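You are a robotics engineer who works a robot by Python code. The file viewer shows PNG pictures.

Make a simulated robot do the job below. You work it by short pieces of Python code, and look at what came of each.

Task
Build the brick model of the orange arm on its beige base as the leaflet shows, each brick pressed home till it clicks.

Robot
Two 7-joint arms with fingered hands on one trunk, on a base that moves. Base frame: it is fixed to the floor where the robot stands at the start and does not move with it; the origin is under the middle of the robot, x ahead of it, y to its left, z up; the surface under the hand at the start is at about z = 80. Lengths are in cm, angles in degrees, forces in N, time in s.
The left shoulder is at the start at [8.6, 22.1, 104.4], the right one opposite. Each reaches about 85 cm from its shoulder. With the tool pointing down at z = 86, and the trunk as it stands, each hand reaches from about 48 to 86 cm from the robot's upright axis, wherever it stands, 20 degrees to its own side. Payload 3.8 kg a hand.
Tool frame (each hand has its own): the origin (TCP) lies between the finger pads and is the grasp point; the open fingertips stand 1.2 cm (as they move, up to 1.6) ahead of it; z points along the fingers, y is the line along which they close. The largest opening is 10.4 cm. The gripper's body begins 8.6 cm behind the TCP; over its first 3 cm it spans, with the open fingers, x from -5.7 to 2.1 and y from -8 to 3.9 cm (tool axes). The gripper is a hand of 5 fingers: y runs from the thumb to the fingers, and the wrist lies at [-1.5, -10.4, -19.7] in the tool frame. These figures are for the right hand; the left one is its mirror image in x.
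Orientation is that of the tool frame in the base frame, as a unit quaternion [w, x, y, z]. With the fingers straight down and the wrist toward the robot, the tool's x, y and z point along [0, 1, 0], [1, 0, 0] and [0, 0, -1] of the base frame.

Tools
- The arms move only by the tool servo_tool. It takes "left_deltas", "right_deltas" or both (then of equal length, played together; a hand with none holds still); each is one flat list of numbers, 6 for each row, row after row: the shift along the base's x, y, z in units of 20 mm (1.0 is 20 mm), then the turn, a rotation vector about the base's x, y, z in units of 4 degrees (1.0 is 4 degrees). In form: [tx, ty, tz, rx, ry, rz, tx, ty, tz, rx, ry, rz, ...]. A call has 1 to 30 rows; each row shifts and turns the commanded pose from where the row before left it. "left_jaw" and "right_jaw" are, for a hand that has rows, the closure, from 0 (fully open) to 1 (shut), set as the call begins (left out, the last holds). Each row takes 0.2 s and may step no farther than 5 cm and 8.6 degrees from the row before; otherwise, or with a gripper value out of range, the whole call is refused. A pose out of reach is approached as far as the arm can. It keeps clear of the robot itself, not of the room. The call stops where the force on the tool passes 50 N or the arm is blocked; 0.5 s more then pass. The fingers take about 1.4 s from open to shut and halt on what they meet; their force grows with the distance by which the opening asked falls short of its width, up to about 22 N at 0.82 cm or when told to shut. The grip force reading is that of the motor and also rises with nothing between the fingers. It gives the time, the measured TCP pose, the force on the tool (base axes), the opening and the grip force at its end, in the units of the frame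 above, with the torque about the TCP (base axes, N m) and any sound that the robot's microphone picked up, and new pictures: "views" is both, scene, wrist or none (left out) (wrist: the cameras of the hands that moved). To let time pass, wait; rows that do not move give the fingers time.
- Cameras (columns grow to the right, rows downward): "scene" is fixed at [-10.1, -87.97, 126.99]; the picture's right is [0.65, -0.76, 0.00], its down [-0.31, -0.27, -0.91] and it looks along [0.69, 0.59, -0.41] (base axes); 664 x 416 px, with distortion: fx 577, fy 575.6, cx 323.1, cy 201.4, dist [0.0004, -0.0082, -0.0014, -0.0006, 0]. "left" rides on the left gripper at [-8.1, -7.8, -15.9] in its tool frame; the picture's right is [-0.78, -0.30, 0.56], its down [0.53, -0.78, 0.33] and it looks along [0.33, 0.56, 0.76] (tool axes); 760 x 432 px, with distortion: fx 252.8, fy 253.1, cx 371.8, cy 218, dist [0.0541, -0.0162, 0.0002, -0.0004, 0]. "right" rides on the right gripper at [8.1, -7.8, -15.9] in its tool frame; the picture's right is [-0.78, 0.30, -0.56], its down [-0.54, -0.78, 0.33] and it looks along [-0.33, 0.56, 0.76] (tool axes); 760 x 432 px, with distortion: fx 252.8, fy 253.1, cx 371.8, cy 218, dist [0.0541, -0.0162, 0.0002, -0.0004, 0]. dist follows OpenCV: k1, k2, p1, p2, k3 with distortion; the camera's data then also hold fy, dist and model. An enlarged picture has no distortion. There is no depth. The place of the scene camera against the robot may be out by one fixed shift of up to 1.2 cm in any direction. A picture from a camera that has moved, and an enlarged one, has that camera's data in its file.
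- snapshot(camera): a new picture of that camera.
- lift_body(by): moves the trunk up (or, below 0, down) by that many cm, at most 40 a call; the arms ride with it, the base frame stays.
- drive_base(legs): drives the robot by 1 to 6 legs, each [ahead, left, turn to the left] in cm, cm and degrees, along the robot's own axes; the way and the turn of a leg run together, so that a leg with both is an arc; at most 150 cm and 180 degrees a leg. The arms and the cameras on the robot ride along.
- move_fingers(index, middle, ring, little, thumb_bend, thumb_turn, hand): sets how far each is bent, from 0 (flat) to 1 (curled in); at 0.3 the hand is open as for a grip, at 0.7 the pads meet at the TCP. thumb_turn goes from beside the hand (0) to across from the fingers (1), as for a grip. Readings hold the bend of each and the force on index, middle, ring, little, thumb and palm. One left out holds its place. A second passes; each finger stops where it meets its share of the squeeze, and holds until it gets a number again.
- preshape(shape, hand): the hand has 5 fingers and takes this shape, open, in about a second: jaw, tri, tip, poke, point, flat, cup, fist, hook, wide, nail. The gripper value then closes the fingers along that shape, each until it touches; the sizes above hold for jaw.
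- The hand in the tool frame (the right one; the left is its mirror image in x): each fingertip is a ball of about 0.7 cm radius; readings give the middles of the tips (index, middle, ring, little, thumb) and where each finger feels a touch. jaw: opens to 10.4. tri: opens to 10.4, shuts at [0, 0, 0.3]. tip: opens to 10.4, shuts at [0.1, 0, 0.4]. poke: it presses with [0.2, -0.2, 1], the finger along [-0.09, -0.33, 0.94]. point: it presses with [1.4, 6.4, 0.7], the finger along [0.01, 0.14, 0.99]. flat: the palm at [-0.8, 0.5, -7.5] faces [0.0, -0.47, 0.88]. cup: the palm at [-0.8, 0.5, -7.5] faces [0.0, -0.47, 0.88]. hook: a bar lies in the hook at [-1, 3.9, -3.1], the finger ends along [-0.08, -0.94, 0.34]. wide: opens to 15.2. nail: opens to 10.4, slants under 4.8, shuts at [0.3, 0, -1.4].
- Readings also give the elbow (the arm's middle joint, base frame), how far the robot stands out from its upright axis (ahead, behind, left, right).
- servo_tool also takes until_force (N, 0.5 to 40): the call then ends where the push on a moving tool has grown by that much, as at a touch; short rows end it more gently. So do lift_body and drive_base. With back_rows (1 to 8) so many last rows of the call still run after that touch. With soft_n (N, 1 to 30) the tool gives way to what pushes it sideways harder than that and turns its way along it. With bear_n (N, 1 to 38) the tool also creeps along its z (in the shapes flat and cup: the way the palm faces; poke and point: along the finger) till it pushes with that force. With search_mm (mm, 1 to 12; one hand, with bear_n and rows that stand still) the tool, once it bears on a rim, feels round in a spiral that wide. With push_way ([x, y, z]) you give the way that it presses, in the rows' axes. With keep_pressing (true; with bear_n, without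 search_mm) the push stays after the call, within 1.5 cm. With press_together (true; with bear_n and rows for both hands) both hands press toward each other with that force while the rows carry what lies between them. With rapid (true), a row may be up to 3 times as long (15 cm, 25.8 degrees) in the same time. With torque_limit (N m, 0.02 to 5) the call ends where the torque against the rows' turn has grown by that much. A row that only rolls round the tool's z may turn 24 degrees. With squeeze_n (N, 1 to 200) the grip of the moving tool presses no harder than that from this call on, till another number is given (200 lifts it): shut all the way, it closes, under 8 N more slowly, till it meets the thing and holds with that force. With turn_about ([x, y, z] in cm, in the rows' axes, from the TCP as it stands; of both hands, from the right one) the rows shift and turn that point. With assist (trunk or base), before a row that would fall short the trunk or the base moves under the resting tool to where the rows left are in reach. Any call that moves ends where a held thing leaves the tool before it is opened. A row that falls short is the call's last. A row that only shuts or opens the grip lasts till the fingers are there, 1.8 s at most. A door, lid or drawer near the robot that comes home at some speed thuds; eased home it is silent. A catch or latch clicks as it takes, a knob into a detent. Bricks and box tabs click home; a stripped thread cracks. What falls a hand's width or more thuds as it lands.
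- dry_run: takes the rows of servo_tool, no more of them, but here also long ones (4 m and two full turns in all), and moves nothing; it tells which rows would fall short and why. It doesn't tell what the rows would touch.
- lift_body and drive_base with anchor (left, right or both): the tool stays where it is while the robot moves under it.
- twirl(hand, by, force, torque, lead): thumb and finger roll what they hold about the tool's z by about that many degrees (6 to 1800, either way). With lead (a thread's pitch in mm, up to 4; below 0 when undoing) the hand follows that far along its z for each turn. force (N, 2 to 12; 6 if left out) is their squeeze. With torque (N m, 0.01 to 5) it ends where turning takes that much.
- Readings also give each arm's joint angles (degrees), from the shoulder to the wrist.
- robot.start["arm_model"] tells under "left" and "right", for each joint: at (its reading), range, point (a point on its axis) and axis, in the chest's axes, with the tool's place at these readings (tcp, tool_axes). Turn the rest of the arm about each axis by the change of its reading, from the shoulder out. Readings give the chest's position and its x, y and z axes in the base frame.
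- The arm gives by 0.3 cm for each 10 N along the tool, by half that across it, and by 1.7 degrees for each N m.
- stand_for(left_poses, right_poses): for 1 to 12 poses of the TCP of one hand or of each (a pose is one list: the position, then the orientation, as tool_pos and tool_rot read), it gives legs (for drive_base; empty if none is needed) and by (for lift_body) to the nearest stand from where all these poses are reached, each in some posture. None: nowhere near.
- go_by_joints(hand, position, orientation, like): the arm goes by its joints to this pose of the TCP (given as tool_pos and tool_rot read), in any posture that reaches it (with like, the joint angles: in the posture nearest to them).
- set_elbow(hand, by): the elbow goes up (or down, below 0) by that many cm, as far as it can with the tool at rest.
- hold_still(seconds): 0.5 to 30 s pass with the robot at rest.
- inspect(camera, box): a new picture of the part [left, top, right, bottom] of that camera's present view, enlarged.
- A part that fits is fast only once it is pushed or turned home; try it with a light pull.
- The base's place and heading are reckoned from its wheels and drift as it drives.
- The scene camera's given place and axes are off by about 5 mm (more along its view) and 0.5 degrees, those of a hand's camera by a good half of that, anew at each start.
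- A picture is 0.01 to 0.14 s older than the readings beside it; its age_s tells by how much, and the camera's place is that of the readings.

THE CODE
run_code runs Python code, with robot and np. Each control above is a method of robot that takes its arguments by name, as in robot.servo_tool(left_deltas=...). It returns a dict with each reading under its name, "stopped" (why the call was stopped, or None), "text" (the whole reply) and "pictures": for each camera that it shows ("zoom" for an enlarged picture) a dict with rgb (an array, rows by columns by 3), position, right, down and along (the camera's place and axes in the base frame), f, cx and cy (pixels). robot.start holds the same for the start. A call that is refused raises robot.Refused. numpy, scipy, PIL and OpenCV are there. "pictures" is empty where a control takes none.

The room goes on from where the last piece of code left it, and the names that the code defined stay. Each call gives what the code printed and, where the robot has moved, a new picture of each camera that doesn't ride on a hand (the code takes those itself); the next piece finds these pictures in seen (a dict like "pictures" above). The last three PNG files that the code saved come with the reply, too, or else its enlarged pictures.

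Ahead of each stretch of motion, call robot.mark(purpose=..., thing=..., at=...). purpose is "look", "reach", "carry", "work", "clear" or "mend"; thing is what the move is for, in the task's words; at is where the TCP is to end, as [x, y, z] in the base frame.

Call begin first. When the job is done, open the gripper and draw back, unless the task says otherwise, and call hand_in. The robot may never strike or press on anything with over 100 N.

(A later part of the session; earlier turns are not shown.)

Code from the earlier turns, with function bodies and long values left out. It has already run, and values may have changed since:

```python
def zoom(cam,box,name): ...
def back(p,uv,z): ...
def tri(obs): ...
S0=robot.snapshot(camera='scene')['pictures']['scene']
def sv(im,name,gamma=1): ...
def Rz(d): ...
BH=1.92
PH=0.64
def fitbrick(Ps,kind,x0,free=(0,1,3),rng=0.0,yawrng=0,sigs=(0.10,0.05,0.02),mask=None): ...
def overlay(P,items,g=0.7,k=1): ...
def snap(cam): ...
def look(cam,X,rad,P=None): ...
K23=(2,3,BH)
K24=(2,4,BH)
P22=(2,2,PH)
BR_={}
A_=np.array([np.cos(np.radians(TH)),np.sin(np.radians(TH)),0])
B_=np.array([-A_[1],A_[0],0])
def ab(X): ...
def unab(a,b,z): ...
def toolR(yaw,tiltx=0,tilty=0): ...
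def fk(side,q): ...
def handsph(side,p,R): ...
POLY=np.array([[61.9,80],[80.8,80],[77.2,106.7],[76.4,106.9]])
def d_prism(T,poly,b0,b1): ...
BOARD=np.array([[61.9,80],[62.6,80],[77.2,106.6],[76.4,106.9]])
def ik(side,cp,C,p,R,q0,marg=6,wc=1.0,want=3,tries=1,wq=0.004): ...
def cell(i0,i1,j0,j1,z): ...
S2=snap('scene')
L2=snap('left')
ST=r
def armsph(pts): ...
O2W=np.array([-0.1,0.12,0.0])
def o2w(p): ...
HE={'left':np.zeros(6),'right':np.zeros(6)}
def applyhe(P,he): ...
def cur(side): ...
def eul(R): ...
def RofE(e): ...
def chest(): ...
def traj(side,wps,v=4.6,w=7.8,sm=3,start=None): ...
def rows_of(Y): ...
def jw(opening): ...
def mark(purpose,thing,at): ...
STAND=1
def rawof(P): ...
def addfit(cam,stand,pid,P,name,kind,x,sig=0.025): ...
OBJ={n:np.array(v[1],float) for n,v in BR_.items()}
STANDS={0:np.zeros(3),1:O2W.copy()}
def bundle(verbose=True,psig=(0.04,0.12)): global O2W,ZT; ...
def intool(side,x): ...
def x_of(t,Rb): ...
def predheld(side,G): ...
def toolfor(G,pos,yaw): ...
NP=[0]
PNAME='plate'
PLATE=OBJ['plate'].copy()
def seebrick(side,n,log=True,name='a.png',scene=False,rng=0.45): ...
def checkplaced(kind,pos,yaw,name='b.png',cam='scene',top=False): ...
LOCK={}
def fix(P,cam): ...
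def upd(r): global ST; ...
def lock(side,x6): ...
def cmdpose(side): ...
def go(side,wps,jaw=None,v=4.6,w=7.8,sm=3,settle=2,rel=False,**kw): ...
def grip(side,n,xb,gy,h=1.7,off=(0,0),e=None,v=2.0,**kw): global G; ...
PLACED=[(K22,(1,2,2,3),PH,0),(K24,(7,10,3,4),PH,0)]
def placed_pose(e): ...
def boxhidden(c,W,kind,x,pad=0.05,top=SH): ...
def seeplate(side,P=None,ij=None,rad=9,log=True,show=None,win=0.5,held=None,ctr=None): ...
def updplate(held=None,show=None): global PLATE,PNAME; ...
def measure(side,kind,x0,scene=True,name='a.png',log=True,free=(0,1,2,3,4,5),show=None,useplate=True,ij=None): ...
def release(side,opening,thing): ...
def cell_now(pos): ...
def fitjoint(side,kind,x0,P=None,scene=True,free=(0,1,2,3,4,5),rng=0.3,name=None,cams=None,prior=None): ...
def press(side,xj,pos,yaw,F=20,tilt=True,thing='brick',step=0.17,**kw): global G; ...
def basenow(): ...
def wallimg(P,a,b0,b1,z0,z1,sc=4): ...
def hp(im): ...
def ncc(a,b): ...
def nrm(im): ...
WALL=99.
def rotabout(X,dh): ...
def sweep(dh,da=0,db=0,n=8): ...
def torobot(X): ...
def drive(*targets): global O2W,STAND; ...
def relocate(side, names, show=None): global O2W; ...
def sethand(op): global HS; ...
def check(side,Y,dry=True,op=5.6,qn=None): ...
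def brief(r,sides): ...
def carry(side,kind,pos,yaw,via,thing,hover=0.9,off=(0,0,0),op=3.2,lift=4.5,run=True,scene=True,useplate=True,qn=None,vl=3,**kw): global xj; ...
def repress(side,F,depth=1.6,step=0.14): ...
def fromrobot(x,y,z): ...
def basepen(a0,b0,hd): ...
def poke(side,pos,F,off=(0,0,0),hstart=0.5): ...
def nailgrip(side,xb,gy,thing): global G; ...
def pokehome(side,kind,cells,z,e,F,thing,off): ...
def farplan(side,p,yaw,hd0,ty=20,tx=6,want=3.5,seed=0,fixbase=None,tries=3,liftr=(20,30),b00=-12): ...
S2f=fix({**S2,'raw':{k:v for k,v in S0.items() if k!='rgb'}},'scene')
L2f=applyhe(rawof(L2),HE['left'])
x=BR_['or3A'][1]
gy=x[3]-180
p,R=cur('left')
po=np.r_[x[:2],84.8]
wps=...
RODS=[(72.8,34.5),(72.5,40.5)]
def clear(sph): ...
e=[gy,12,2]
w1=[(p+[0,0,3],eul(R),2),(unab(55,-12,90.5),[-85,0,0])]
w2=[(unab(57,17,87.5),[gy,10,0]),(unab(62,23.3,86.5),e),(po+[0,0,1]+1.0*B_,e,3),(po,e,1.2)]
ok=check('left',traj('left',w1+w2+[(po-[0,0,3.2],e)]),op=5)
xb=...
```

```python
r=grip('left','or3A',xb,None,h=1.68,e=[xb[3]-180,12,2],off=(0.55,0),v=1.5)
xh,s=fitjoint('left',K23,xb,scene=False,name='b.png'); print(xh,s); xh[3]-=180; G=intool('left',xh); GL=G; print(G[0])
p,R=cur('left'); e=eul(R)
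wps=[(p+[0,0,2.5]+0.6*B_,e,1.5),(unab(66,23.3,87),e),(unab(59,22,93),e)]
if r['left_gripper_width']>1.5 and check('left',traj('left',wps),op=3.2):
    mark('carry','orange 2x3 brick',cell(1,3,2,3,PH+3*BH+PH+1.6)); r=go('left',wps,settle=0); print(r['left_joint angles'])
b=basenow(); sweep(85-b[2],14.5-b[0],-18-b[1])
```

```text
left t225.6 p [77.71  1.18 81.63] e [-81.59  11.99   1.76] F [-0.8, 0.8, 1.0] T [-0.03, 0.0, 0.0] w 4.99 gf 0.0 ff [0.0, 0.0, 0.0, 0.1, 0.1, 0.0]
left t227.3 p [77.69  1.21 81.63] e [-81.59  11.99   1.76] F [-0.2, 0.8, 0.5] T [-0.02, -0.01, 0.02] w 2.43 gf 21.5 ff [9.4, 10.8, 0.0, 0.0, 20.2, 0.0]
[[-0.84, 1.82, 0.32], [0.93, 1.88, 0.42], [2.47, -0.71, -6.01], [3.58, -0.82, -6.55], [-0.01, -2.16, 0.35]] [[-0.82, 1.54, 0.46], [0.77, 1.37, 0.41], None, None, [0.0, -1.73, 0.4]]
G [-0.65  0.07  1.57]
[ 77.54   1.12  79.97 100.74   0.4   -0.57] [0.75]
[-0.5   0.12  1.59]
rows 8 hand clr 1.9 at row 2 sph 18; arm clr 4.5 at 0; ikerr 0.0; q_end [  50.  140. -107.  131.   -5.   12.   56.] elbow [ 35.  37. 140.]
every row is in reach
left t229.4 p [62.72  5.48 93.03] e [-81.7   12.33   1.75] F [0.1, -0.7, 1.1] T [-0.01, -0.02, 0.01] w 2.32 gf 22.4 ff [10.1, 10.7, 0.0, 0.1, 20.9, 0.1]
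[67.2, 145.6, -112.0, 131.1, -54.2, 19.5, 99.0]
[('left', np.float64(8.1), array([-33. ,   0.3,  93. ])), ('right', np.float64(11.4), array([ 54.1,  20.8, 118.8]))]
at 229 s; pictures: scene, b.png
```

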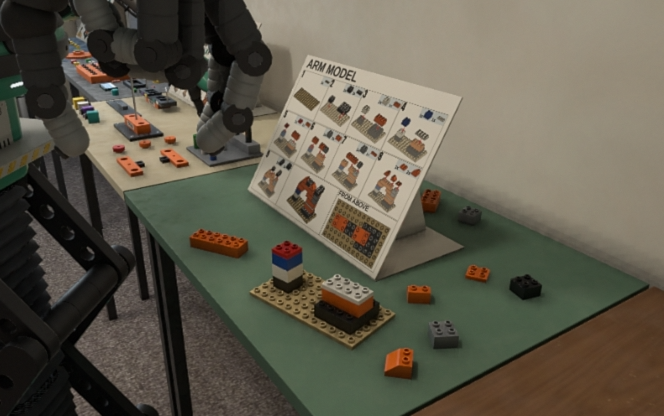

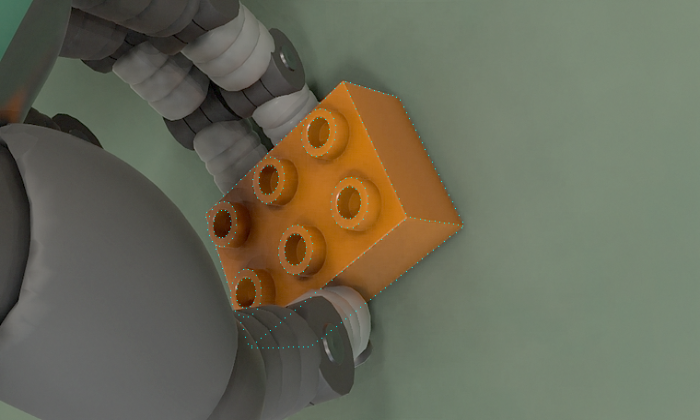

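```python
sethand(5.0)
for fb in [(18,-20,80,20),(18,-16,80,20),(18,-20,80,24),(18.7,-18,85,24),(17,-20,74,20),(17,-20,74,24)]:
    for n,dy in [('or4B',180),('or3B',180)]:
        xx,txt=farplan('right',np.r_[BR_[n][1][:2],81.55],BR_[n][1][3]+dy,0,ty=15,tx=5,tries=1,fixbase=fb); print(n,txt)
Lk=snap('left');Rk=snap('right'); sv(Lk['rgb'],'a.png',0.6); sv(Rk['rgb'],'b.png',0.6)
```

```text
or4B err 0.1/0.1 arm 2.9 hand 2.0(19) base [ 18. -20.  80.  20.] tilt y-4 x5 q [ -54.   81.    8.   51.  158.  -61. -125.] elbow [ 68. -28. 122.] wrist [ 93. -20. 102.]
or3B err 0.0/0.0 arm 2.6 hand 3.5(19) base [ 18. -20.  80.  20.] tilt y3 x5 q [-14.  85. -30.  55. 158. -51. -99.] elbow [ 69. -25. 122.] wrist [ 92. -12. 102.]
or4B err 0.1/0.1 arm 2.7 hand 1.6(19) base [ 18. -16.  80.  20.] tilt y-3 x5 q [ -59.   77.   15.   49.  156.  -65. -127.] elbow [ 68. -26. 121.] wrist [ 94. -19. 102.]
or3B err 0.0/0.0 arm 2.7 hand 3.2(19) base [ 18. -16.  80.  20.] tilt y4 x5 q [ -50.   83.    5.   56.  158.  -53. -102.] elbow [ 69. -23. 122.] wrist [ 92. -12. 102.]
or4B err 0.0/0.0 arm 2.8 hand 3.2(19) base [ 18. -20.  80.  24.] tilt y-8 x5 q [ -31.   76.  -14.   47.  158.  -57. -131.] elbow [ 68. -28. 123.] wrist [ 92. -20. 102.]
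or3B err 0.0/0.0 arm 2.6 hand 3.4(20) base [ 18. -20.  80.  24.] tilt y1 x5 q [   8.   78.  -52.   47.  158.  -50. -103.] elbow [ 68. -24. 123.] wrist [ 91. -12. 102.]
or4B err 0.0/0.0 arm 3.1 hand 3.2(19) base [ 18.7 -18.   85.   24. ] tilt y-8 x5 q [ -58.   70.   13.   50.  158.  -57. -134.] elbow [ 68. -27. 123.] wrist [ 92. -20. 102.]
or3B err 0.0/0.0 arm 3.1 hand 3.5(19) base [ 18.7 -18.   85.   24. ] tilt y3 x5 q [ -37.   76.   -8.   50.  158.  -51. -105.] elbow [ 69. -23. 123.] wrist [ 92. -12. 102.]
or4B err 0.1/0.1 arm 2.1 hand 3.1(19) base [ 17. -20.  74.  20.] tilt y-8 x5 q [  -3.   84.  -41.   51.  158.  -58. -126.] elbow [ 67. -30. 121.] wrist [ 92. -20. 102.]
or3B err 0.1/0.1 arm 1.8 hand 3.3(20) base [ 17. -20.  74.  20.] tilt y1 x5 q [ 54.  79. -97.  50. 158. -51. -99.] elbow [ 68. -25. 121.] wrist [ 91. -12. 102.]
or4B err 0.1/0.1 arm 2.0 hand 3.3(19) base [ 17. -20.  74.  24.] tilt y-9 x5 q [  14.   76.  -58.   40.  158.  -59. -131.] elbow [ 66. -28. 122.] wrist [ 92. -21. 102.]
or3B err 0.1/0.1 arm 1.7 hand 2.9(20) base [ 17. -20.  74.  24.] tilt y-1 x5 q [  40.   72.  -83.   42.  158.  -50. -104.] elbow [ 67. -24. 122.] wrist [ 90. -12. 102.]
at 229 s; pictures: a.png, b.png
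```

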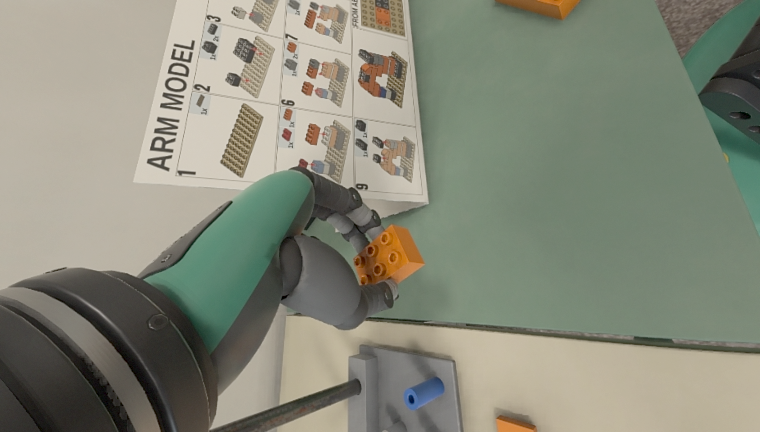

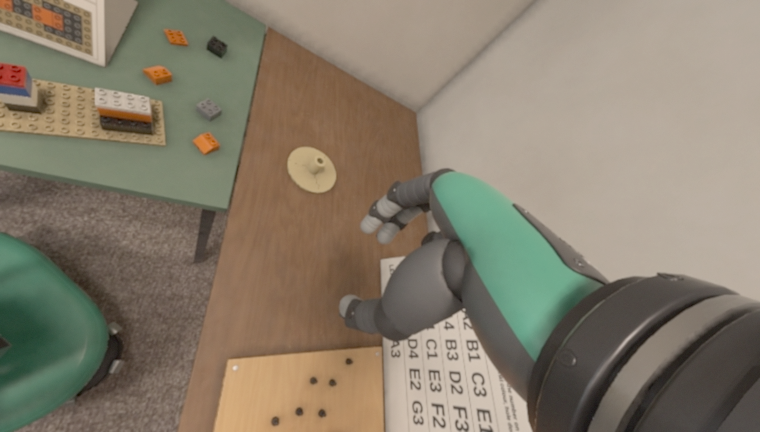

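```python
def arc(tgt,n=12):
    b=basenow(); turn=np.radians(tgt[2]-b[2]); d=np.array([tgt[0]-b[0],tgt[1]-b[1],0]); out=[]
    for t in np.linspace(0,1,n+1):
        q=Rz(np.degrees(turn*(t-1)/2))@d*(np.sin(turn*t/2)/np.sin(turn/2) if abs(turn)>0.01 else t); out.append([b[0]+q[0],b[1]+q[1],b[2]+np.degrees(turn)*t])
    return np.array(out)
def checkarc(tgt):
    A=arc(tgt); h=np.radians(A[:,2]); b=basenow()
    print('trunk gap',np.round(39.5-A[:,0]-16*np.abs(np.cos(h))-16.5*np.abs(np.sin(h)),1)); print('legs',np.hypot(A[:,0]-43,A[:,1]+46.8).min().round(1),np.hypot(A[:,0]-44,A[:,1]-22).min().round(1))
    for s in('left','right'):
        p,R=cur(s); cp,C=chest(); pts=fk(s,ST[s+'_joint angles'])[2]@C.T+cp; sethand(max(3.2,ST[s+'_gripper_width'])); sp=np.vstack([handsph(s,p,R),armsph(pts)]); m=[]
        for a in A:
            q=sp.copy(); q[:,:3]=rotabout(sp[:,:3],a[2]-b[2])+(a[0]-b[0])*A_+(a[1]-b[1])*B_; m.append(clear(q).min())
        print(s,'clr',round(min(m),1),'end',np.round(ab(q[0,:3])))
checkarc((18,-20,80))
mark('reach','orange 2x4 brick',np.r_[BR_['or4B'][1][:2],81.6])
r=drive((18,-20,80))
Lk=snap('left');Rk=snap('right'); sv(Lk['rgb'],'a.png',0.6); sv(Rk['rgb'],'b.png',0.6)
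```

```text
trunk gap [ 1.3  3.   5.3  8.  11.   9.6  7.2  5.2  3.7  2.6  2.   2.   2.5]
legs 36.7 38.8
left clr 7.8 end [-26.   4.  92.]
right clr 12.0 end [ 59.  18. 118.]
legs [[ -3.  -19.5 123.3]] base [ 18.18 -20.01  83.32]
left t235.0 p [-27.7    7.35  92.92] e [45.04 12.18  1.81] F [0.3, -0.6, -0.3] T [0.0, 0.01, 0.02] w 2.32 gf 21.8 ff [10.8, 11.3, 0.0, 0.0, 22.2, 0.1]
right t235.0 p [ 61.43   1.71 118.84] e [88.43  0.11  0.12] F [0.0, 0.4, -0.2] T [-0.02, -0.01, 0.03] w 5.01 gf 0.0 ff [0.0, 0.0, 0.0, 0.1, 0.1, 0.0]
  >> ['cut short: leg 1']
at 235 s; pictures: scene, a.png, b.png
```

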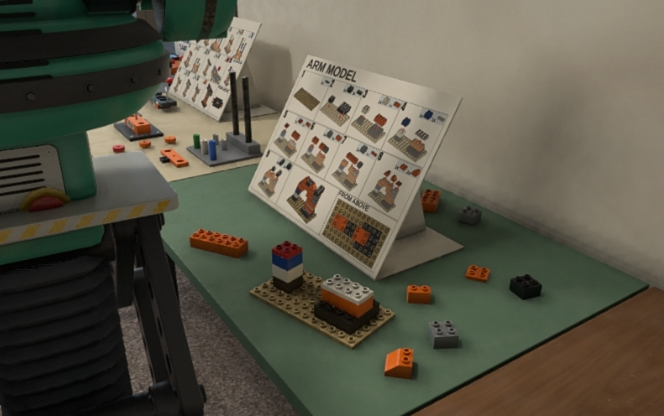

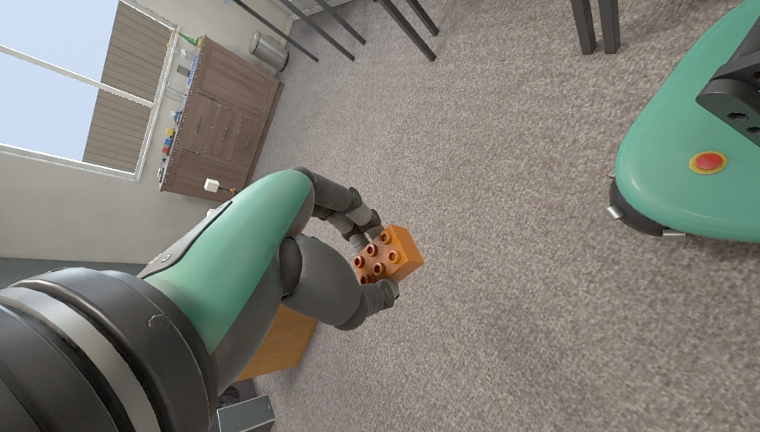

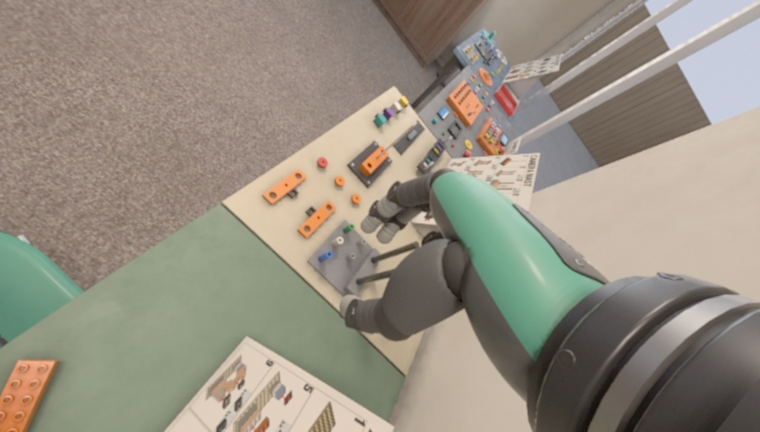

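```python
print([l for l in r['text'].split('\n') if not l.startswith(('left_','right_'))])
Z=fix(zoom('right',[200,300,300,380],'a.png'),'right')
print(ab(back(Rk,[(246,337),(223,204)],80.1)))
kind,x0=BR_['or6']; Z6=look('right',x0[:3]+[0,2.5,1],4.5,Rk); x,s=fitbrick(Z6,kind,x0,rng=1.4,mask=lambda E:E[:,1]>-1); print(x-x0,s); sv(overlay(Z6,[(kind,x)]),'b.png')
print(ST['right_joint angles'],ab(o2w(ST['right_elbow'])))
```

```text
['time: 235.0', 'trunk travel left (down, up): [-33.4, 12.3]', 'robot x, y, heading: [12.14, -24.32, 68.1]', 'stands out: [49.1, 38.9, 55.7, 52.3]', 'chest position: [11.59, -26.03, 126.29]', 'chest axes: [[0.3712, 0.9276, -0.0414], [-0.9284, 0.3715, 0.0002], [0.0156, 0.0384, 0.9991]]', 'stops so far: 1', 'cut short: leg 1']
[[61.6  12.72 80.1 ]
 [40.78 27.56 80.1 ]]
[-0.27 -0.27  0.   -0.26] 0.7716453868139249
[15.6, 129.8, -14.1, 115.3, 135.3, -40.4, -13.9] [ 62.99 -24.32 144.49]
at 235 s; pictures: a.png, b.png
```

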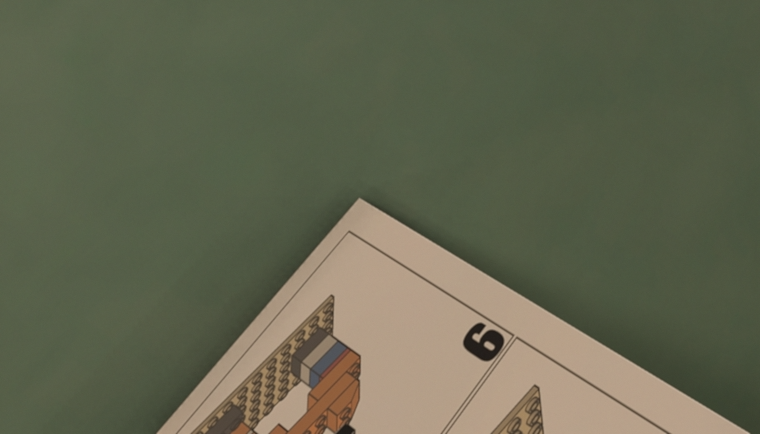

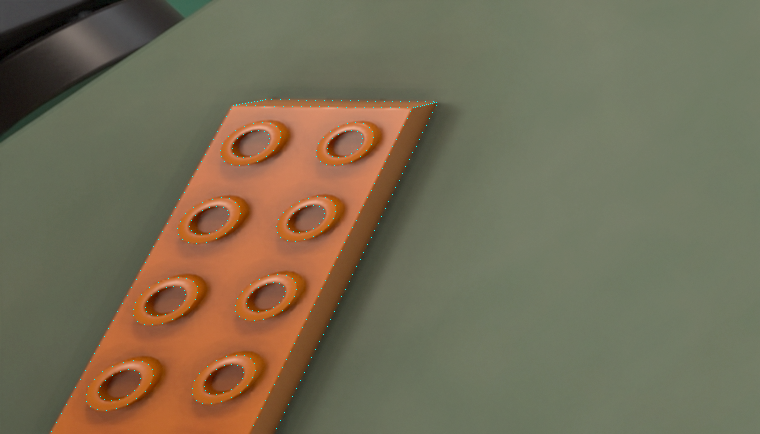

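```python
NP[0]+=1; addfit('right',STAND,'p%d'%NP[0],Z6,'or6',kind,x); bundle(verbose=False); print(O2W,basenow())
def armnow(side):
    cp,C=chest(); t,Rt,pts,_=fk(side,ST[side+'_joint angles']); pts=pts@C.T+cp; p,R=cur(side); off=p-(C@t+cp)
    c=clear(armsph(pts)); sethand(max(3.2,ST[side+'_gripper_width'])); h=clear(handsph(side,p,R))
    print('q',ST[side+'_joint angles'],'elbow',np.round(ab(pts[3]),1),'wrist',np.round(ab(pts[5]),1),'arm clr %.1f(%d) hand clr %.1f(%d) fkerr %.2f'%(c.min(),c.argmin(),h.min(),h.argmin(),np.linalg.norm(off))); return c.min()
def simulate(side,Y,q=None,wc=0,verbose=True):
    cp,C=chest(); q=np.array(ST[side+'_joint angles'] if q is None else q,float); out=[]
    for y in Y[1:]:
        q,e,cl,pts=ik(side,cp,C,y[:3],RofE(y[3:]),q,marg=1,wc=wc,wq=0.01); out.append((y[2],cl,e,q.copy(),ab(pts[3])))
    if verbose:
        for o in out[::2]+[out[-1]]: print('z %.1f clr %.1f err %.1f'%o[:3],np.round(o[3]),np.round(o[4]))
    return out
x=BR_['or4B'][1]=OBJ['or4B'].copy(); e=[x[3]+180,-6,5]; po=np.r_[x[:2],81.6]
wA=[(unab(82,-4,114),e),(po+[0,0,27],e),(po+[0,0,18],e)]
wB=[(po+[0,0,3.2],e,3),(po,e,1.5)]
Y=traj('right',wA+wB); check('right',Y,op=5,qn=np.array([-30,80,-10,50,158,-58,-125.])); o=simulate('right',Y)
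```

```text
[0.46 0.46 0.18] [ 18.42 -19.79  83.58]
rows 21 hand clr 2.5 at row 12 sph 19; arm clr 3.5 at 20; ikerr 0.2; q_end [  96.  104. -145.   59.  162.  -56. -128.] elbow [ 69. -29. 123.]
every row is in reach
z 118.6 clr 27.8 err 0.0 [ 19. 129. -17. 116. 135. -42. -17.] [ 64. -25. 144.]
z 117.5 clr 26.0 err 0.0 [ 34. 127. -34. 114. 138. -49. -34.] [ 64. -29. 141.]
z 116.1 clr 19.9 err 0.0 [ 46. 129. -50. 109. 142. -57. -55.] [ 64. -33. 140.]
z 114.8 clr 13.9 err 0.0 [ 52. 130. -60.  99. 143. -67. -74.] [ 63. -34. 138.]
z 112.2 clr 8.7 err 0.0 [ 57. 129. -70.  89. 144. -74. -90.] [ 64. -35. 136.]
z 107.1 clr 5.4 err 0.0 [  61.  127.  -82.   80.  145.  -74. -102.] [ 64. -36. 134.]
z 99.4 clr 4.7 err 0.0 [  65.  122.  -95.   77.  147.  -68. -109.] [ 66. -35. 132.]
z 93.1 clr 4.6 err 0.0 [  69.  116. -106.   73.  151.  -62. -115.] [ 67. -33. 130.]
z 87.3 clr 4.5 err 0.0 [  75.  110. -119.   67.  158.  -58. -123.] [ 68. -31. 127.]
z 83.1 clr 4.4 err 0.0 [  88.  105. -137.   60.  163.  -56. -128.] [ 69. -29. 124.]
z 81.6 clr 3.5 err 0.1 [  97.  104. -146.   58.  163.  -56. -129.] [ 69. -28. 123.]
z 81.6 clr 3.5 err 0.1 [  97.  104. -146.   58.  163.  -56. -129.] [ 69. -28. 123.]
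at 235 s; pictures: scene
```

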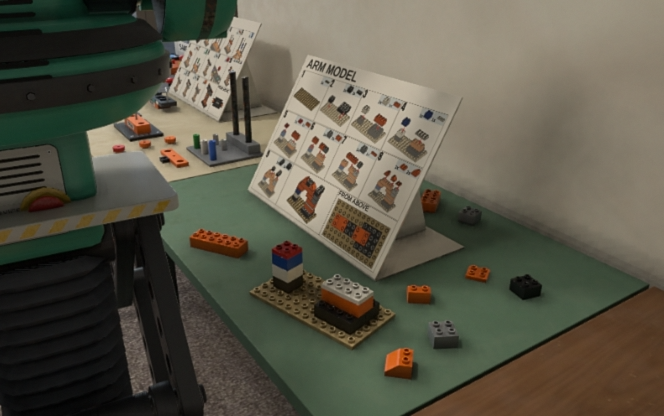

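```python
e=[x[3]+180,-8,5]
wA=[(unab(82,-4,114),e),(po+[0,0,27],e),(po+[0,0,16],e,3.5)]
r=go('right',wA,jaw=jw(5.0),settle=1); armnow('right')
relocate('right',['or4B','or3B','black4H'],show='a.png'); sv(snap('right')['rgb'],'b.png',0.7); bundle(verbose=False); print(O2W,basenow()); armnow('right')
x=BR_['or4B'][1]=OBJ['or4B'].copy(); po=np.r_[x[:2],81.6]
o=simulate('right',traj('right',[(po+[0,0,3.2],e,3),(po,e,1.5)]))
```

```text
right t238.5 p [ 81.38 -35.4   97.71] e [111.35  -7.94   4.99] F [0.6, -0.2, 0.6] T [0.01, 0.02, 0.01] w 5.01 gf 0.1 ff [0.0, 0.1, 0.0, 0.0, 0.1, 0.0]
q [70.4, 122.1, -99.1, 77.6, 144.8, -65.0, -110.7] elbow [ 65.4 -35.2 130.8] wrist [ 92.1 -20.4 118.4] arm clr 5.3(0) hand clr 3.2(19) fkerr 0.11
or4B [ 0.22  0.06  0.   -0.05] 0.77
or3B [ 0.22  0.07  0.   -0.34] 0.75
black4H [0.25 0.02 0.   1.1 ] 0.63
[0.31 0.39 0.2 ] [ 18.29 -19.91  83.6 ]
q [70.4, 122.1, -99.1, 77.6, 144.8, -65.0, -110.7] elbow [ 65.3 -35.3 130.8] wrist [ 91.9 -20.5 118.4] arm clr 5.4(0) hand clr 3.3(19) fkerr 0.11
z 96.8 clr 5.4 err 0.0 [  71.  121. -101.   77.  145.  -64. -112.] [ 65. -35. 130.]
z 92.2 clr 5.2 err 0.0 [  75.  117. -110.   73.  148.  -60. -116.] [ 66. -34. 129.]
z 86.8 clr 5.1 err 0.0 [  81.  111. -123.   67.  155.  -57. -123.] [ 68. -31. 126.]
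z 83.0 clr 4.2 err 0.0 [  90.  106. -138.   61.  163.  -55. -130.] [ 68. -29. 124.]
z 81.6 clr 3.3 err 0.1 [  97.  105. -146.   59.  163.  -55. -131.] [ 68. -29. 123.]
z 81.6 clr 3.3 err 0.1 [  97.  105. -146.   59.  163.  -55. -131.] [ 68. -29. 123.]
at 239 s; pictures: scene, a.png, b.png
```

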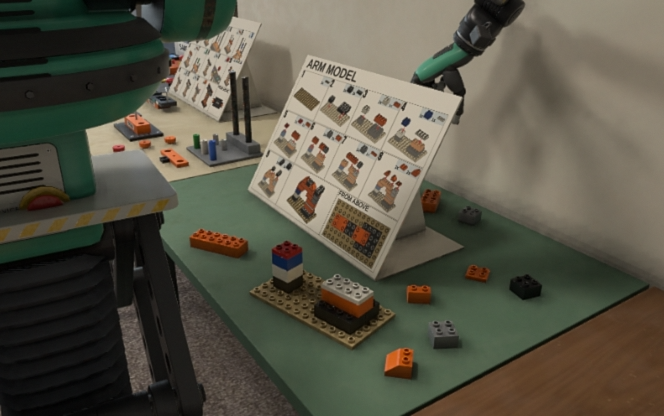

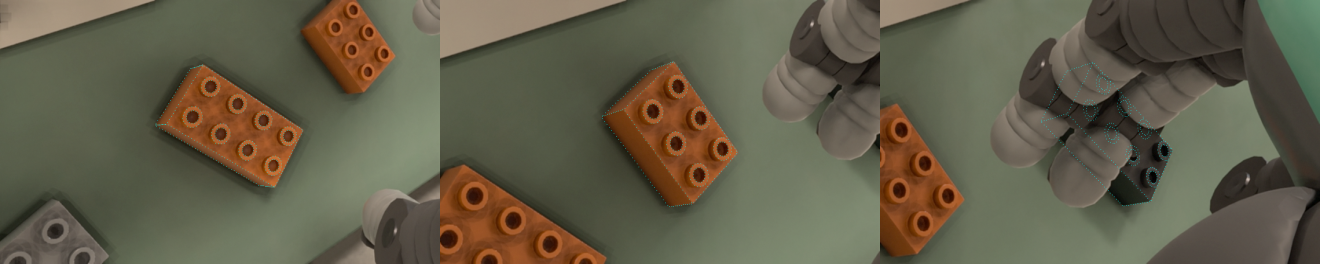

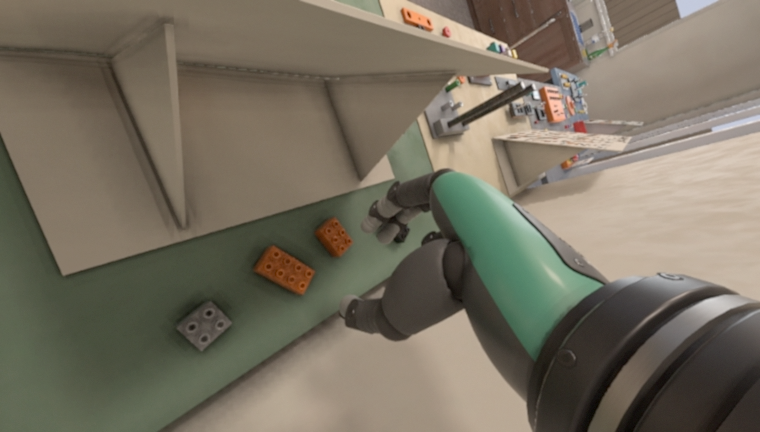

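```python
r=go('right',[(po+[0,0,6],e,3.5),(po+[0,0,3.3],e,1.5)],sm=2); armnow('right')
xb=seebrick('right','or4B')
Zc=zoom('scene',[400,0,600,230],'b.png')
```

```text
right t240.4 p [ 81.53 -35.24  84.88] e [111.37  -7.94   4.99] F [0.2, -0.2, 0.7] T [-0.01, 0.02, 0.05] w 5.01 gf 0.1 ff [0.0, 0.0, 0.1, 0.1, 0.0, 0.0]
q [96.7, 112.2, -132.5, 64.4, 146.7, -58.0, -120.9] elbow [ 67.3 -32.  123.5] wrist [ 92.2 -20.3 105.5] arm clr 4.5(4) hand clr 3.1(19) fkerr 0.12
or4B right [ 81.58 -35.3   79.94 -68.77] [ 0.05  0.06  0.   -0.06] 0.77
at 240 s; pictures: scene, a.png, b.png
```

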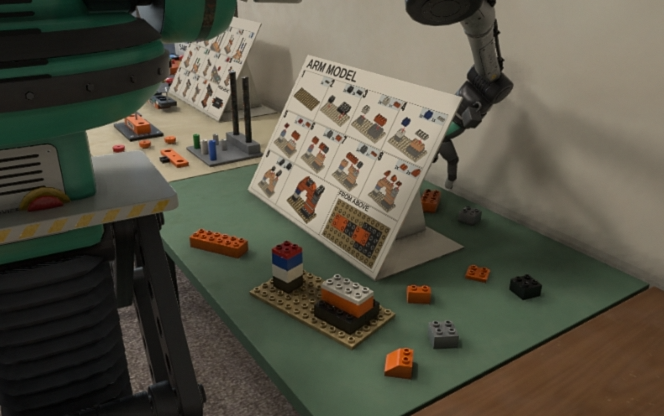

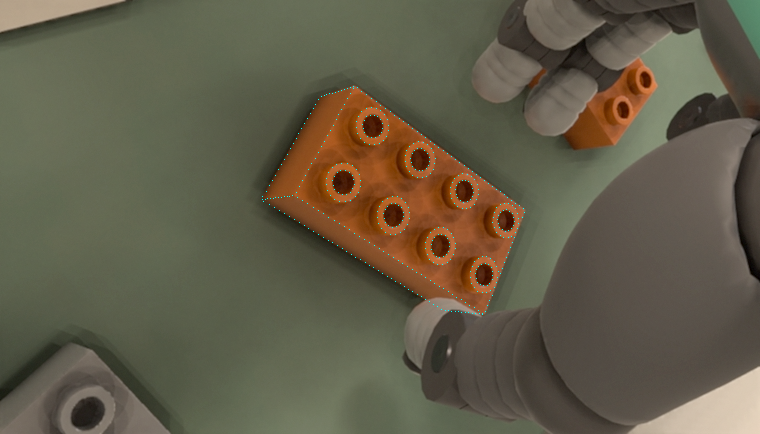

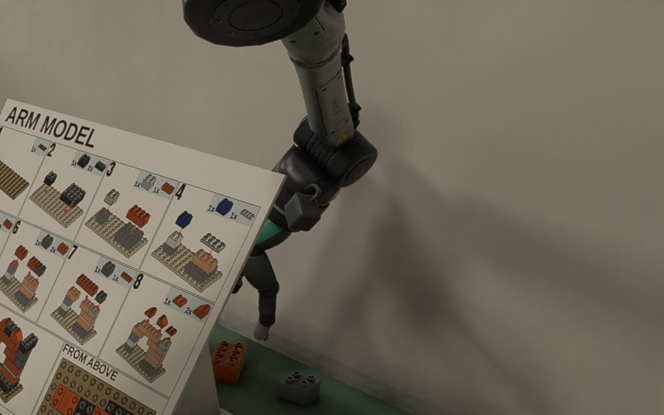

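```python
r=grip('right','or4B',xb,None,h=1.7,e=[xb[3]+180,-8,5],v=1.5); armnow('right')
xh,s=fitjoint('right',K24,xb,scene=False,name='b.png'); print(xh,s); xh[3]+=180; G=intool('right',xh); GR=G; print(G[0])
p,R=cur('right'); e=eul(R)
wps=[(p+[0,0,4],e,2.5),(p+[0,0,27],e),(unab(80,-8,114.5),e+[-8,0,0]),(unab(68,-2,115),[e[0]-25,-8,5])]
Y=traj('right',wps); ok=check('right',Y,op=3.2,qn=np.array(ST['right_joint angles'])); o=simulate('right',Y)
sethand(3.2); print('brick clr',min(clear(np.array([[*(y[:3]+RofE(y[3:])@(G[0]+G[1]@np.array([0,k,1.]))),2.0] for k in(-2,0,2)])).min() for y in Y))
```

```text
right t242.1 p [ 81.43 -35.23  81.64] e [110.79  -7.99   4.84] F [0.1, -0.7, 0.4] T [0.0, 0.0, -0.01] w 4.99 gf 0.0 ff [0.6, 0.0, 0.0, 0.0, 0.0, 0.0]
right t243.6 p [ 81.51 -35.35  81.63] e [110.78  -7.97   4.95] F [-0.8, -0.6, -0.4] T [-0.03, 0.04, 0.0] w 2.7 gf 22.3 ff [8.2, 6.7, 0.1, 0.0, 15.1, 0.0]
[[0.88, 1.95, 0.45], [-0.87, 1.89, 0.51], [-2.52, -0.71, -5.86], [-3.57, -0.74, -6.45], [0.03, -2.15, 0.31]] [[0.89, 1.57, 0.36], [-0.96, 1.5, 0.47], None, None, [0.01, -1.7, 0.21]]
G [0.15 0.17 1.68]
q [112.0, 112.1, -145.7, 59.1, 143.9, -58.0, -122.1] elbow [ 67.1 -31.3 120.6] wrist [ 92.1 -20.4 102.1] arm clr 1.8(5) hand clr 3.2(19) fkerr 0.06
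[ 81.56 -35.47  79.97 -68.    -1.68  -0.41] [0.67]
[0.22 0.01 1.65]
rows 14 hand clr 3.2 at row 0 sph 19; arm clr 2.4 at 0; ikerr 0.0; q_end [ 77. 140. -65. 132. 115. -61. -28.] elbow [ 59. -42. 133.]
every row is in reach
z 82.5 clr 2.3 err 0.0 [ 109.  113. -142.   61.  143.  -58. -121.] [ 67. -32. 121.]
z 87.8 clr 5.2 err 0.0 [  98.  117. -124.   69.  136.  -62. -113.] [ 66. -34. 123.]
z 96.5 clr 5.3 err 0.0 [  89.  123. -105.   77.  130.  -70. -104.] [ 65. -37. 126.]
z 105.4 clr 5.8 err 0.0 [ 84. 127. -89.  81. 128. -79. -96.] [ 64. -38. 128.]
z 111.9 clr 10.2 err 0.0 [ 80. 132. -78.  93. 128. -79. -81.] [ 62. -40. 130.]
z 114.6 clr 18.4 err 0.0 [ 77. 138. -71. 113. 126. -69. -58.] [ 60. -42. 132.]
z 114.9 clr 25.6 err 0.0 [ 73. 142. -65. 129. 121. -59. -35.] [ 58. -42. 134.]
z 115.0 clr 26.2 err 0.0 [ 71. 143. -63. 132. 120. -57. -30.] [ 58. -42. 135.]
brick clr 4.373209218649401
at 244 s; pictures: scene, b.png
```

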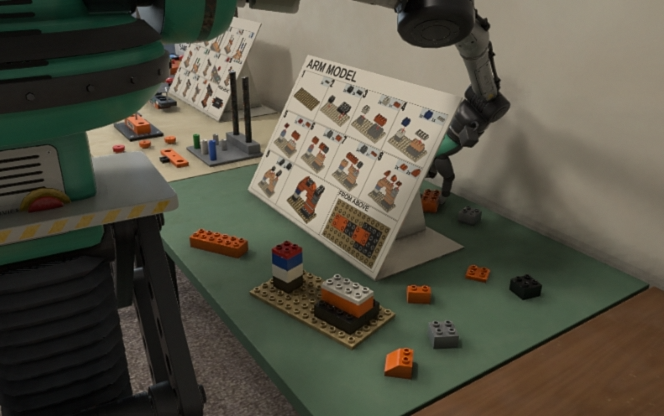

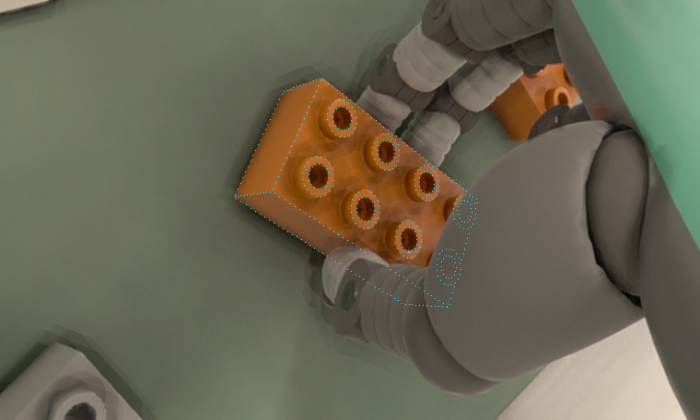

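```python
mark('carry','orange 2x4 brick',cell(7,10,2,3,PH+2*BH+PH+1.65))
r=go('right',wps,settle=0); armnow('right')
checkarc((12,-14,2))
if not r['stopped'] and r['right_gripper_width']>1.5:
    r=drive((12,-14,2))
    Lk=snap('left');Rk=snap('right'); sv(Lk['rgb'],'a.png',0.6); sv(Rk['rgb'],'b.png',0.6)
```

```text
right t246.9 p [ 65.24 -19.83 114.8 ] e [85.83 -8.11  4.86] F [0.2, 0.4, -0.5] T [-0.02, -0.03, 0.04] w 2.35 gf 21.8 ff [11.8, 9.1, 0.0, 0.1, 20.9, 0.1]
q [80.5, 139.5, -66.6, 131.6, 113.7, -63.1, -27.0] elbow [ 59.2 -42.1 131.3] wrist [ 68.5 -10.8 135.3] arm clr 25.3(9) hand clr 10.0(1) fkerr 0.14
trunk gap [ 3.   2.3  1.8  1.6  1.6  1.9  2.5  3.4  4.4  5.8  7.3  9.  10.9]
legs 36.5 48.2
left clr 40.5 end [26. 34. 92.]
right clr 8.7 end [ 39. -59. 114.]
legs [[ -0.7   9.4 -81.6]] base [ 12.68 -13.73   2.2 ]
left t250.9 p [33.19 27.7  92.95] e [-36.43  12.07   1.78] F [0.2, 0.1, -0.6] T [0.02, -0.01, 0.04] w 2.34 gf 22.2 ff [10.3, 11.3, 0.0, 0.0, 21.7, 0.0]
right t250.9 p [ 19.69 -68.32 114.85] e [ 4.07 -8.11  5.15] F [0.5, 0.0, 0.4] T [0.03, 0.01, 0.0] w 2.37 gf 22.0 ff [12.1, 8.9, 0.0, 0.0, 20.9, 0.0]
at 251 s; pictures: scene, a.png, b.png
```

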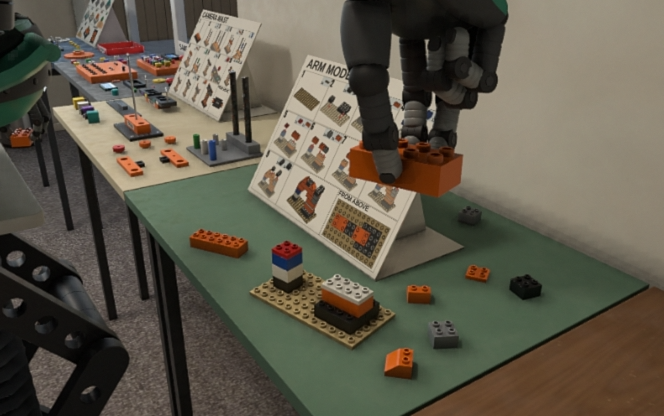

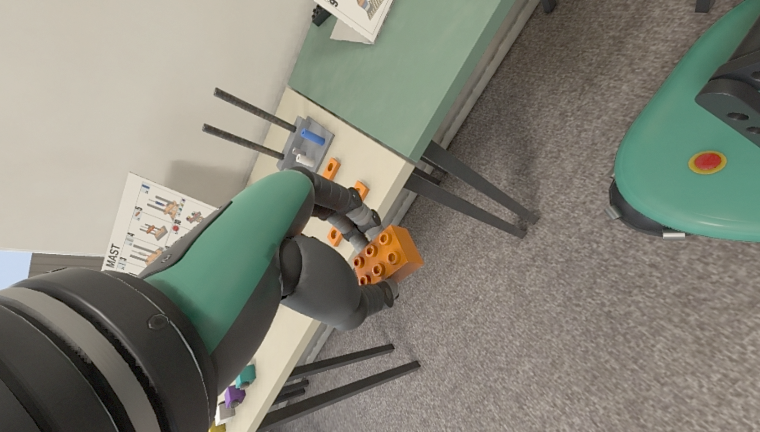

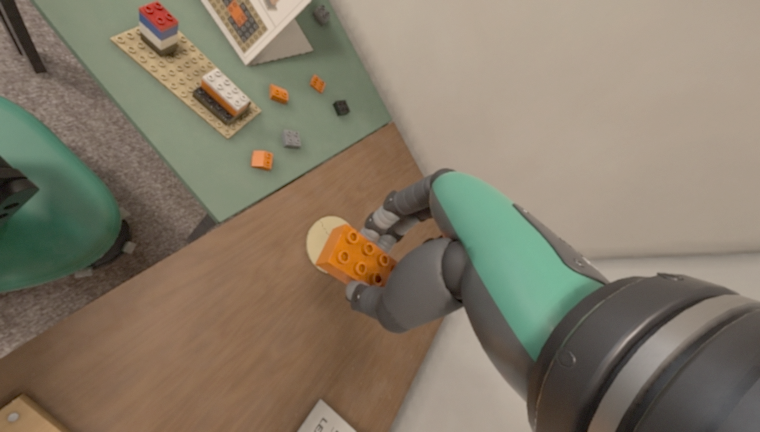

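```python
Ps=snap('scene'); Pr=snap('right'); Pl=snap('left')
sv(Ps['rgb'],'a.png'); sv(Pr['rgb'],'b.png'); sv(Pl['rgb'],'c.png')
print(cur('right')[0],eul(cur('right')[1]),cur('left')[0],eul(cur('left')[1]),basenow())
```

```text
[ 19.69 -68.32 114.85] [ 4.07 -8.11  5.15] [33.19 27.7  92.95] [-36.43  12.07   1.78] [ 12.68 -13.73   2.2 ]
at 251 s; pictures: a.png, b.png, c.png
```

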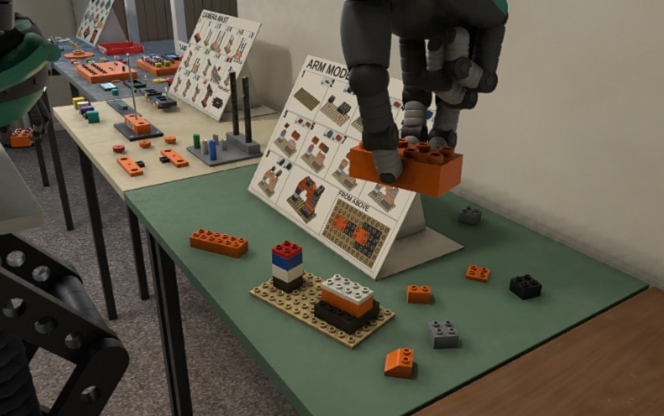

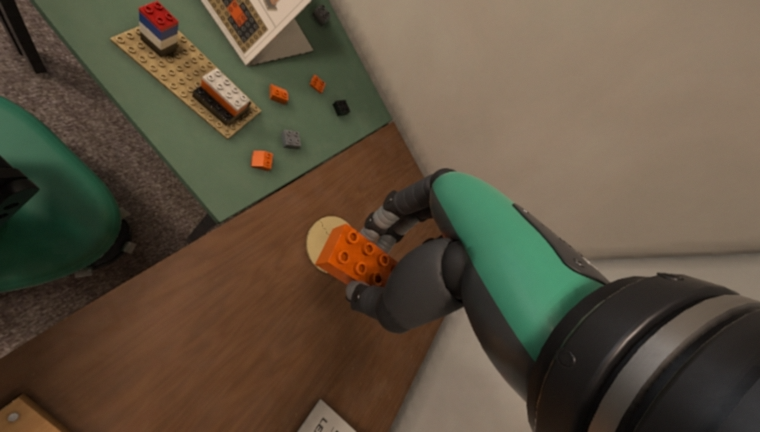

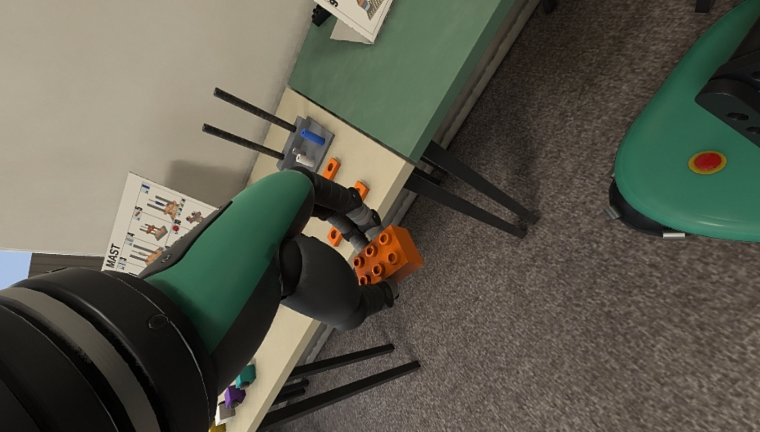

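```python
LOCK.clear()
print(STAND, STANDS[STAND], list(BR_.keys()))
pid=relocate('right',['oplate','greyA','slopeA','slopeB','blackA'],show='a.png')
bundle()
PLATE[:]=OBJ[PNAME]
for n in BR_:
    if n in OBJ: BR_[n][1]=OBJ[n].copy()
print(PLATE,basenow())
```

```text
6 [0.31 0.39 0.2 ] ['slopeA', 'greyA', 'slopeB', 'oplate', 'blackA', 'white', 'black4R', 'blue', 'greyB', 'or4B', 'red', 'or6', 'or4A', 'blackB', 'black4L', 'or3A', 'wplate', 'black4H', 'or3B']
oplate [0.19 0.16 0.   0.29] 0.76
greyA [0.23 0.11 0.   0.21] 0.68
slopeA [0.22 0.08 0.   0.21] 0.78
slopeB [0.19 0.13 0.   0.32] 0.73
blackA [0.2  0.16 0.   0.08] 0.72
left [ 0.    0.18  0.02 -0.06 -0.11  0.04] sd [0.07 0.05 0.09 0.07 0.07 0.06]
right [ 0.15  0.09  0.06 -0.12 -0.03 -0.22] sd [0.07 0.05 0.09 0.05 0.05 0.05]
scene [-0.66 -0.33  0.67  0.04 -0.14 -0.12] sd [0.1  0.1  0.07 0.01 0.07 0.03]
ZT 79.94 sd 0.11 O2W [0.12 0.32 0.09] rms 0.32 max 1.12 [] plate [ 40.54 -40.69  79.94  -0.91]
[ 41.66 -41.77  79.94  -0.35] [ 12.54 -13.76   2.09]
at 251 s; pictures: a.png
```

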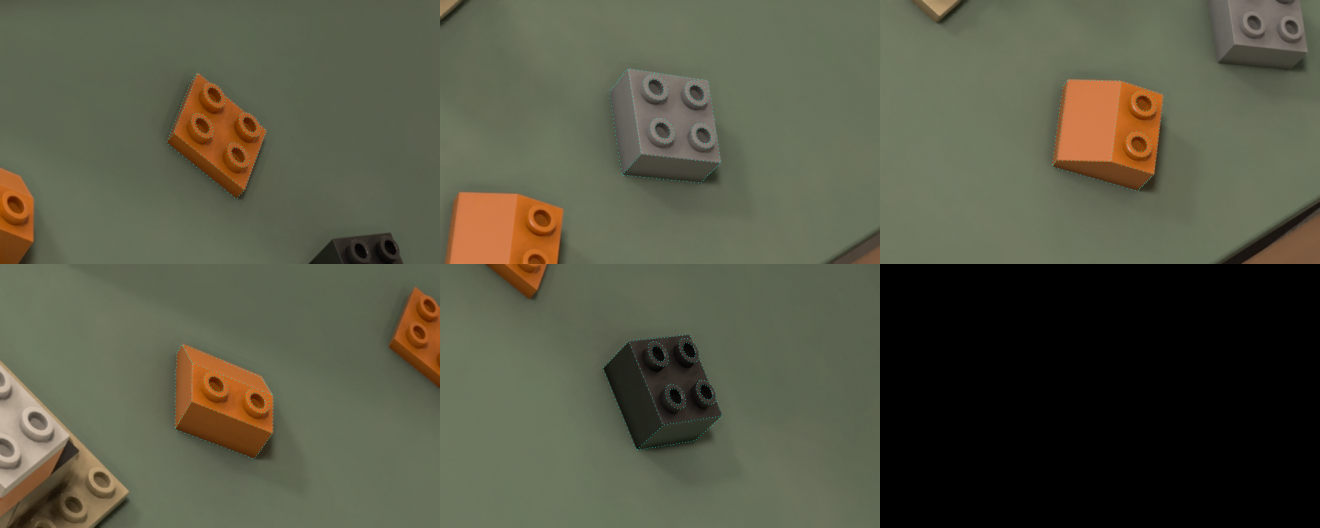

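```python
updplate()
G=GR
print('pred held',predheld('right',G))
pos=cell(7,10,2,3,2*PH+2*BH); print(pos,PLACED)
carry('right',K24,pos,PLATE[3],lambda tp,te:[(tp+[-3,-4,9],te)],'orange 2x4 brick',lift=0,run=False)
```

```text
plate scene 31 / 31 0.17 [ 41.64 -41.8   79.96  -0.37  -0.01   0.  ]
plate moved [-0.03 -0.03  0.   -0.03]
plate scene 31 / 31 0.16 [ 41.64 -41.8   79.97  -0.38  -0.02  -0.01]
pred held [ 19.31 -68.36 113.2    5.18  -0.06   1.91]
[ 41.61 -46.6   85.06] [((2, 2, 1.92), (1, 2, 2, 3), 0.64, 0), ((2, 4, 1.92), (7, 10, 3, 4), 0.64, 0), ((2, 4, 1.92), (7, 10, 1, 2), 0.64, 0), ((2, 2, 1.92), (1, 2, 2, 3), 2.56, 0), ((2, 4, 1.92), (7, 10, 2, 3), 2.56, 0), ((2, 2, 1.92), (1, 2, 2, 3), 4.4799999999999995, 0), ((2, 4, 0.64), (7, 10, 2, 3), 4.4799999999999995, 0), ((2, 2, 0.64), (1, 2, 2, 3), 6.3999999999999995, 0)]
hover [ 41.69 -46.59  88.04] [-1.61 -8.18  3.24]
rows 13 hand clr 9.4 at row 13 sph 3; arm clr 28.8 at 12; ikerr 1.1; q_end [ 14.  57. -39. 127.  22. -70.  40.] elbow [ 21. -60. 109.]
every row is in reach
NOT RUN
at 251 s; pictures: scene, 826_zoom.png, 828_zoom.png
```

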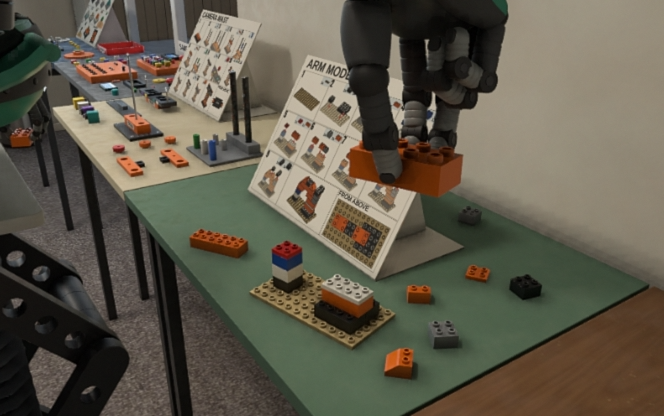

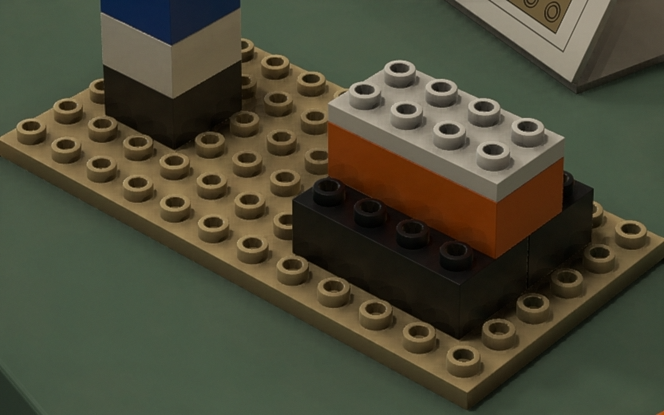

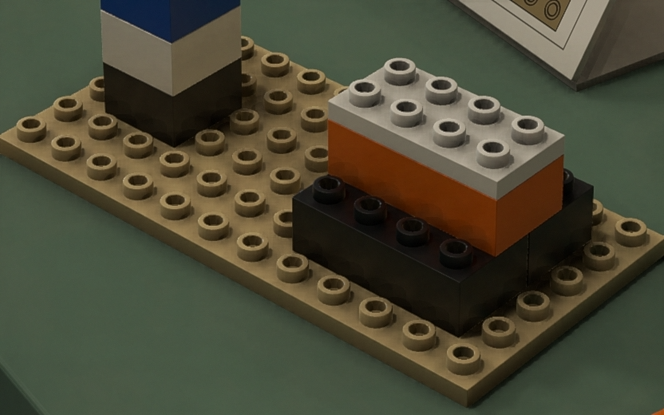

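```python
r=carry('right',K24,pos,PLATE[3],lambda tp,te:[(tp+[-3,-4,9],te)],'orange 2x4 brick',lift=0)
```

```text
hover [ 41.69 -46.59  88.04] [-1.61 -8.18  3.24]
rows 13 hand clr 9.4 at row 13 sph 3; arm clr 28.8 at 12; ikerr 1.1; q_end [ 14.  57. -39. 127.  22. -70.  40.] elbow [ 21. -60. 109.]
every row is in reach
right t254.1 p [ 41.85 -46.62  88.07] e [-1.28 -8.23  3.23] F [0.0, -0.1, -0.3] T [-0.02, 0.04, -0.01] w 2.38 gf 21.6 ff [11.6, 9.3, 0.1, 0.0, 20.8, 0.0]
[51.0, 68.5, -79.5, 126.7, 27.1, -61.9, 57.6] cmd-meas [-0.12  0.03 -0.06]
plate scene 26 / 31 0.13 [ 41.67 -41.77  79.94  -0.38  -0.01  -0.04]
plate moved [ 0.03  0.03  0.   -0.01]
plate scene 31 / 31 0.25 [ 41.61 -41.83  79.99  -0.38  -0.     0.01]
plate right 30 / 35 0.16 [ 41.56 -41.7   79.96  -0.2    0.18  -0.08]
held [ 41.75 -46.83  86.51  -0.16  -1.51   0.75] [0.65 0.76]
pred [ 41.77 -46.63  86.41  -0.05  -0.05  -0.01] target [ 41.61 -46.6   85.06] -0.38113413401002966
at 254 s; pictures: scene, a.png
```

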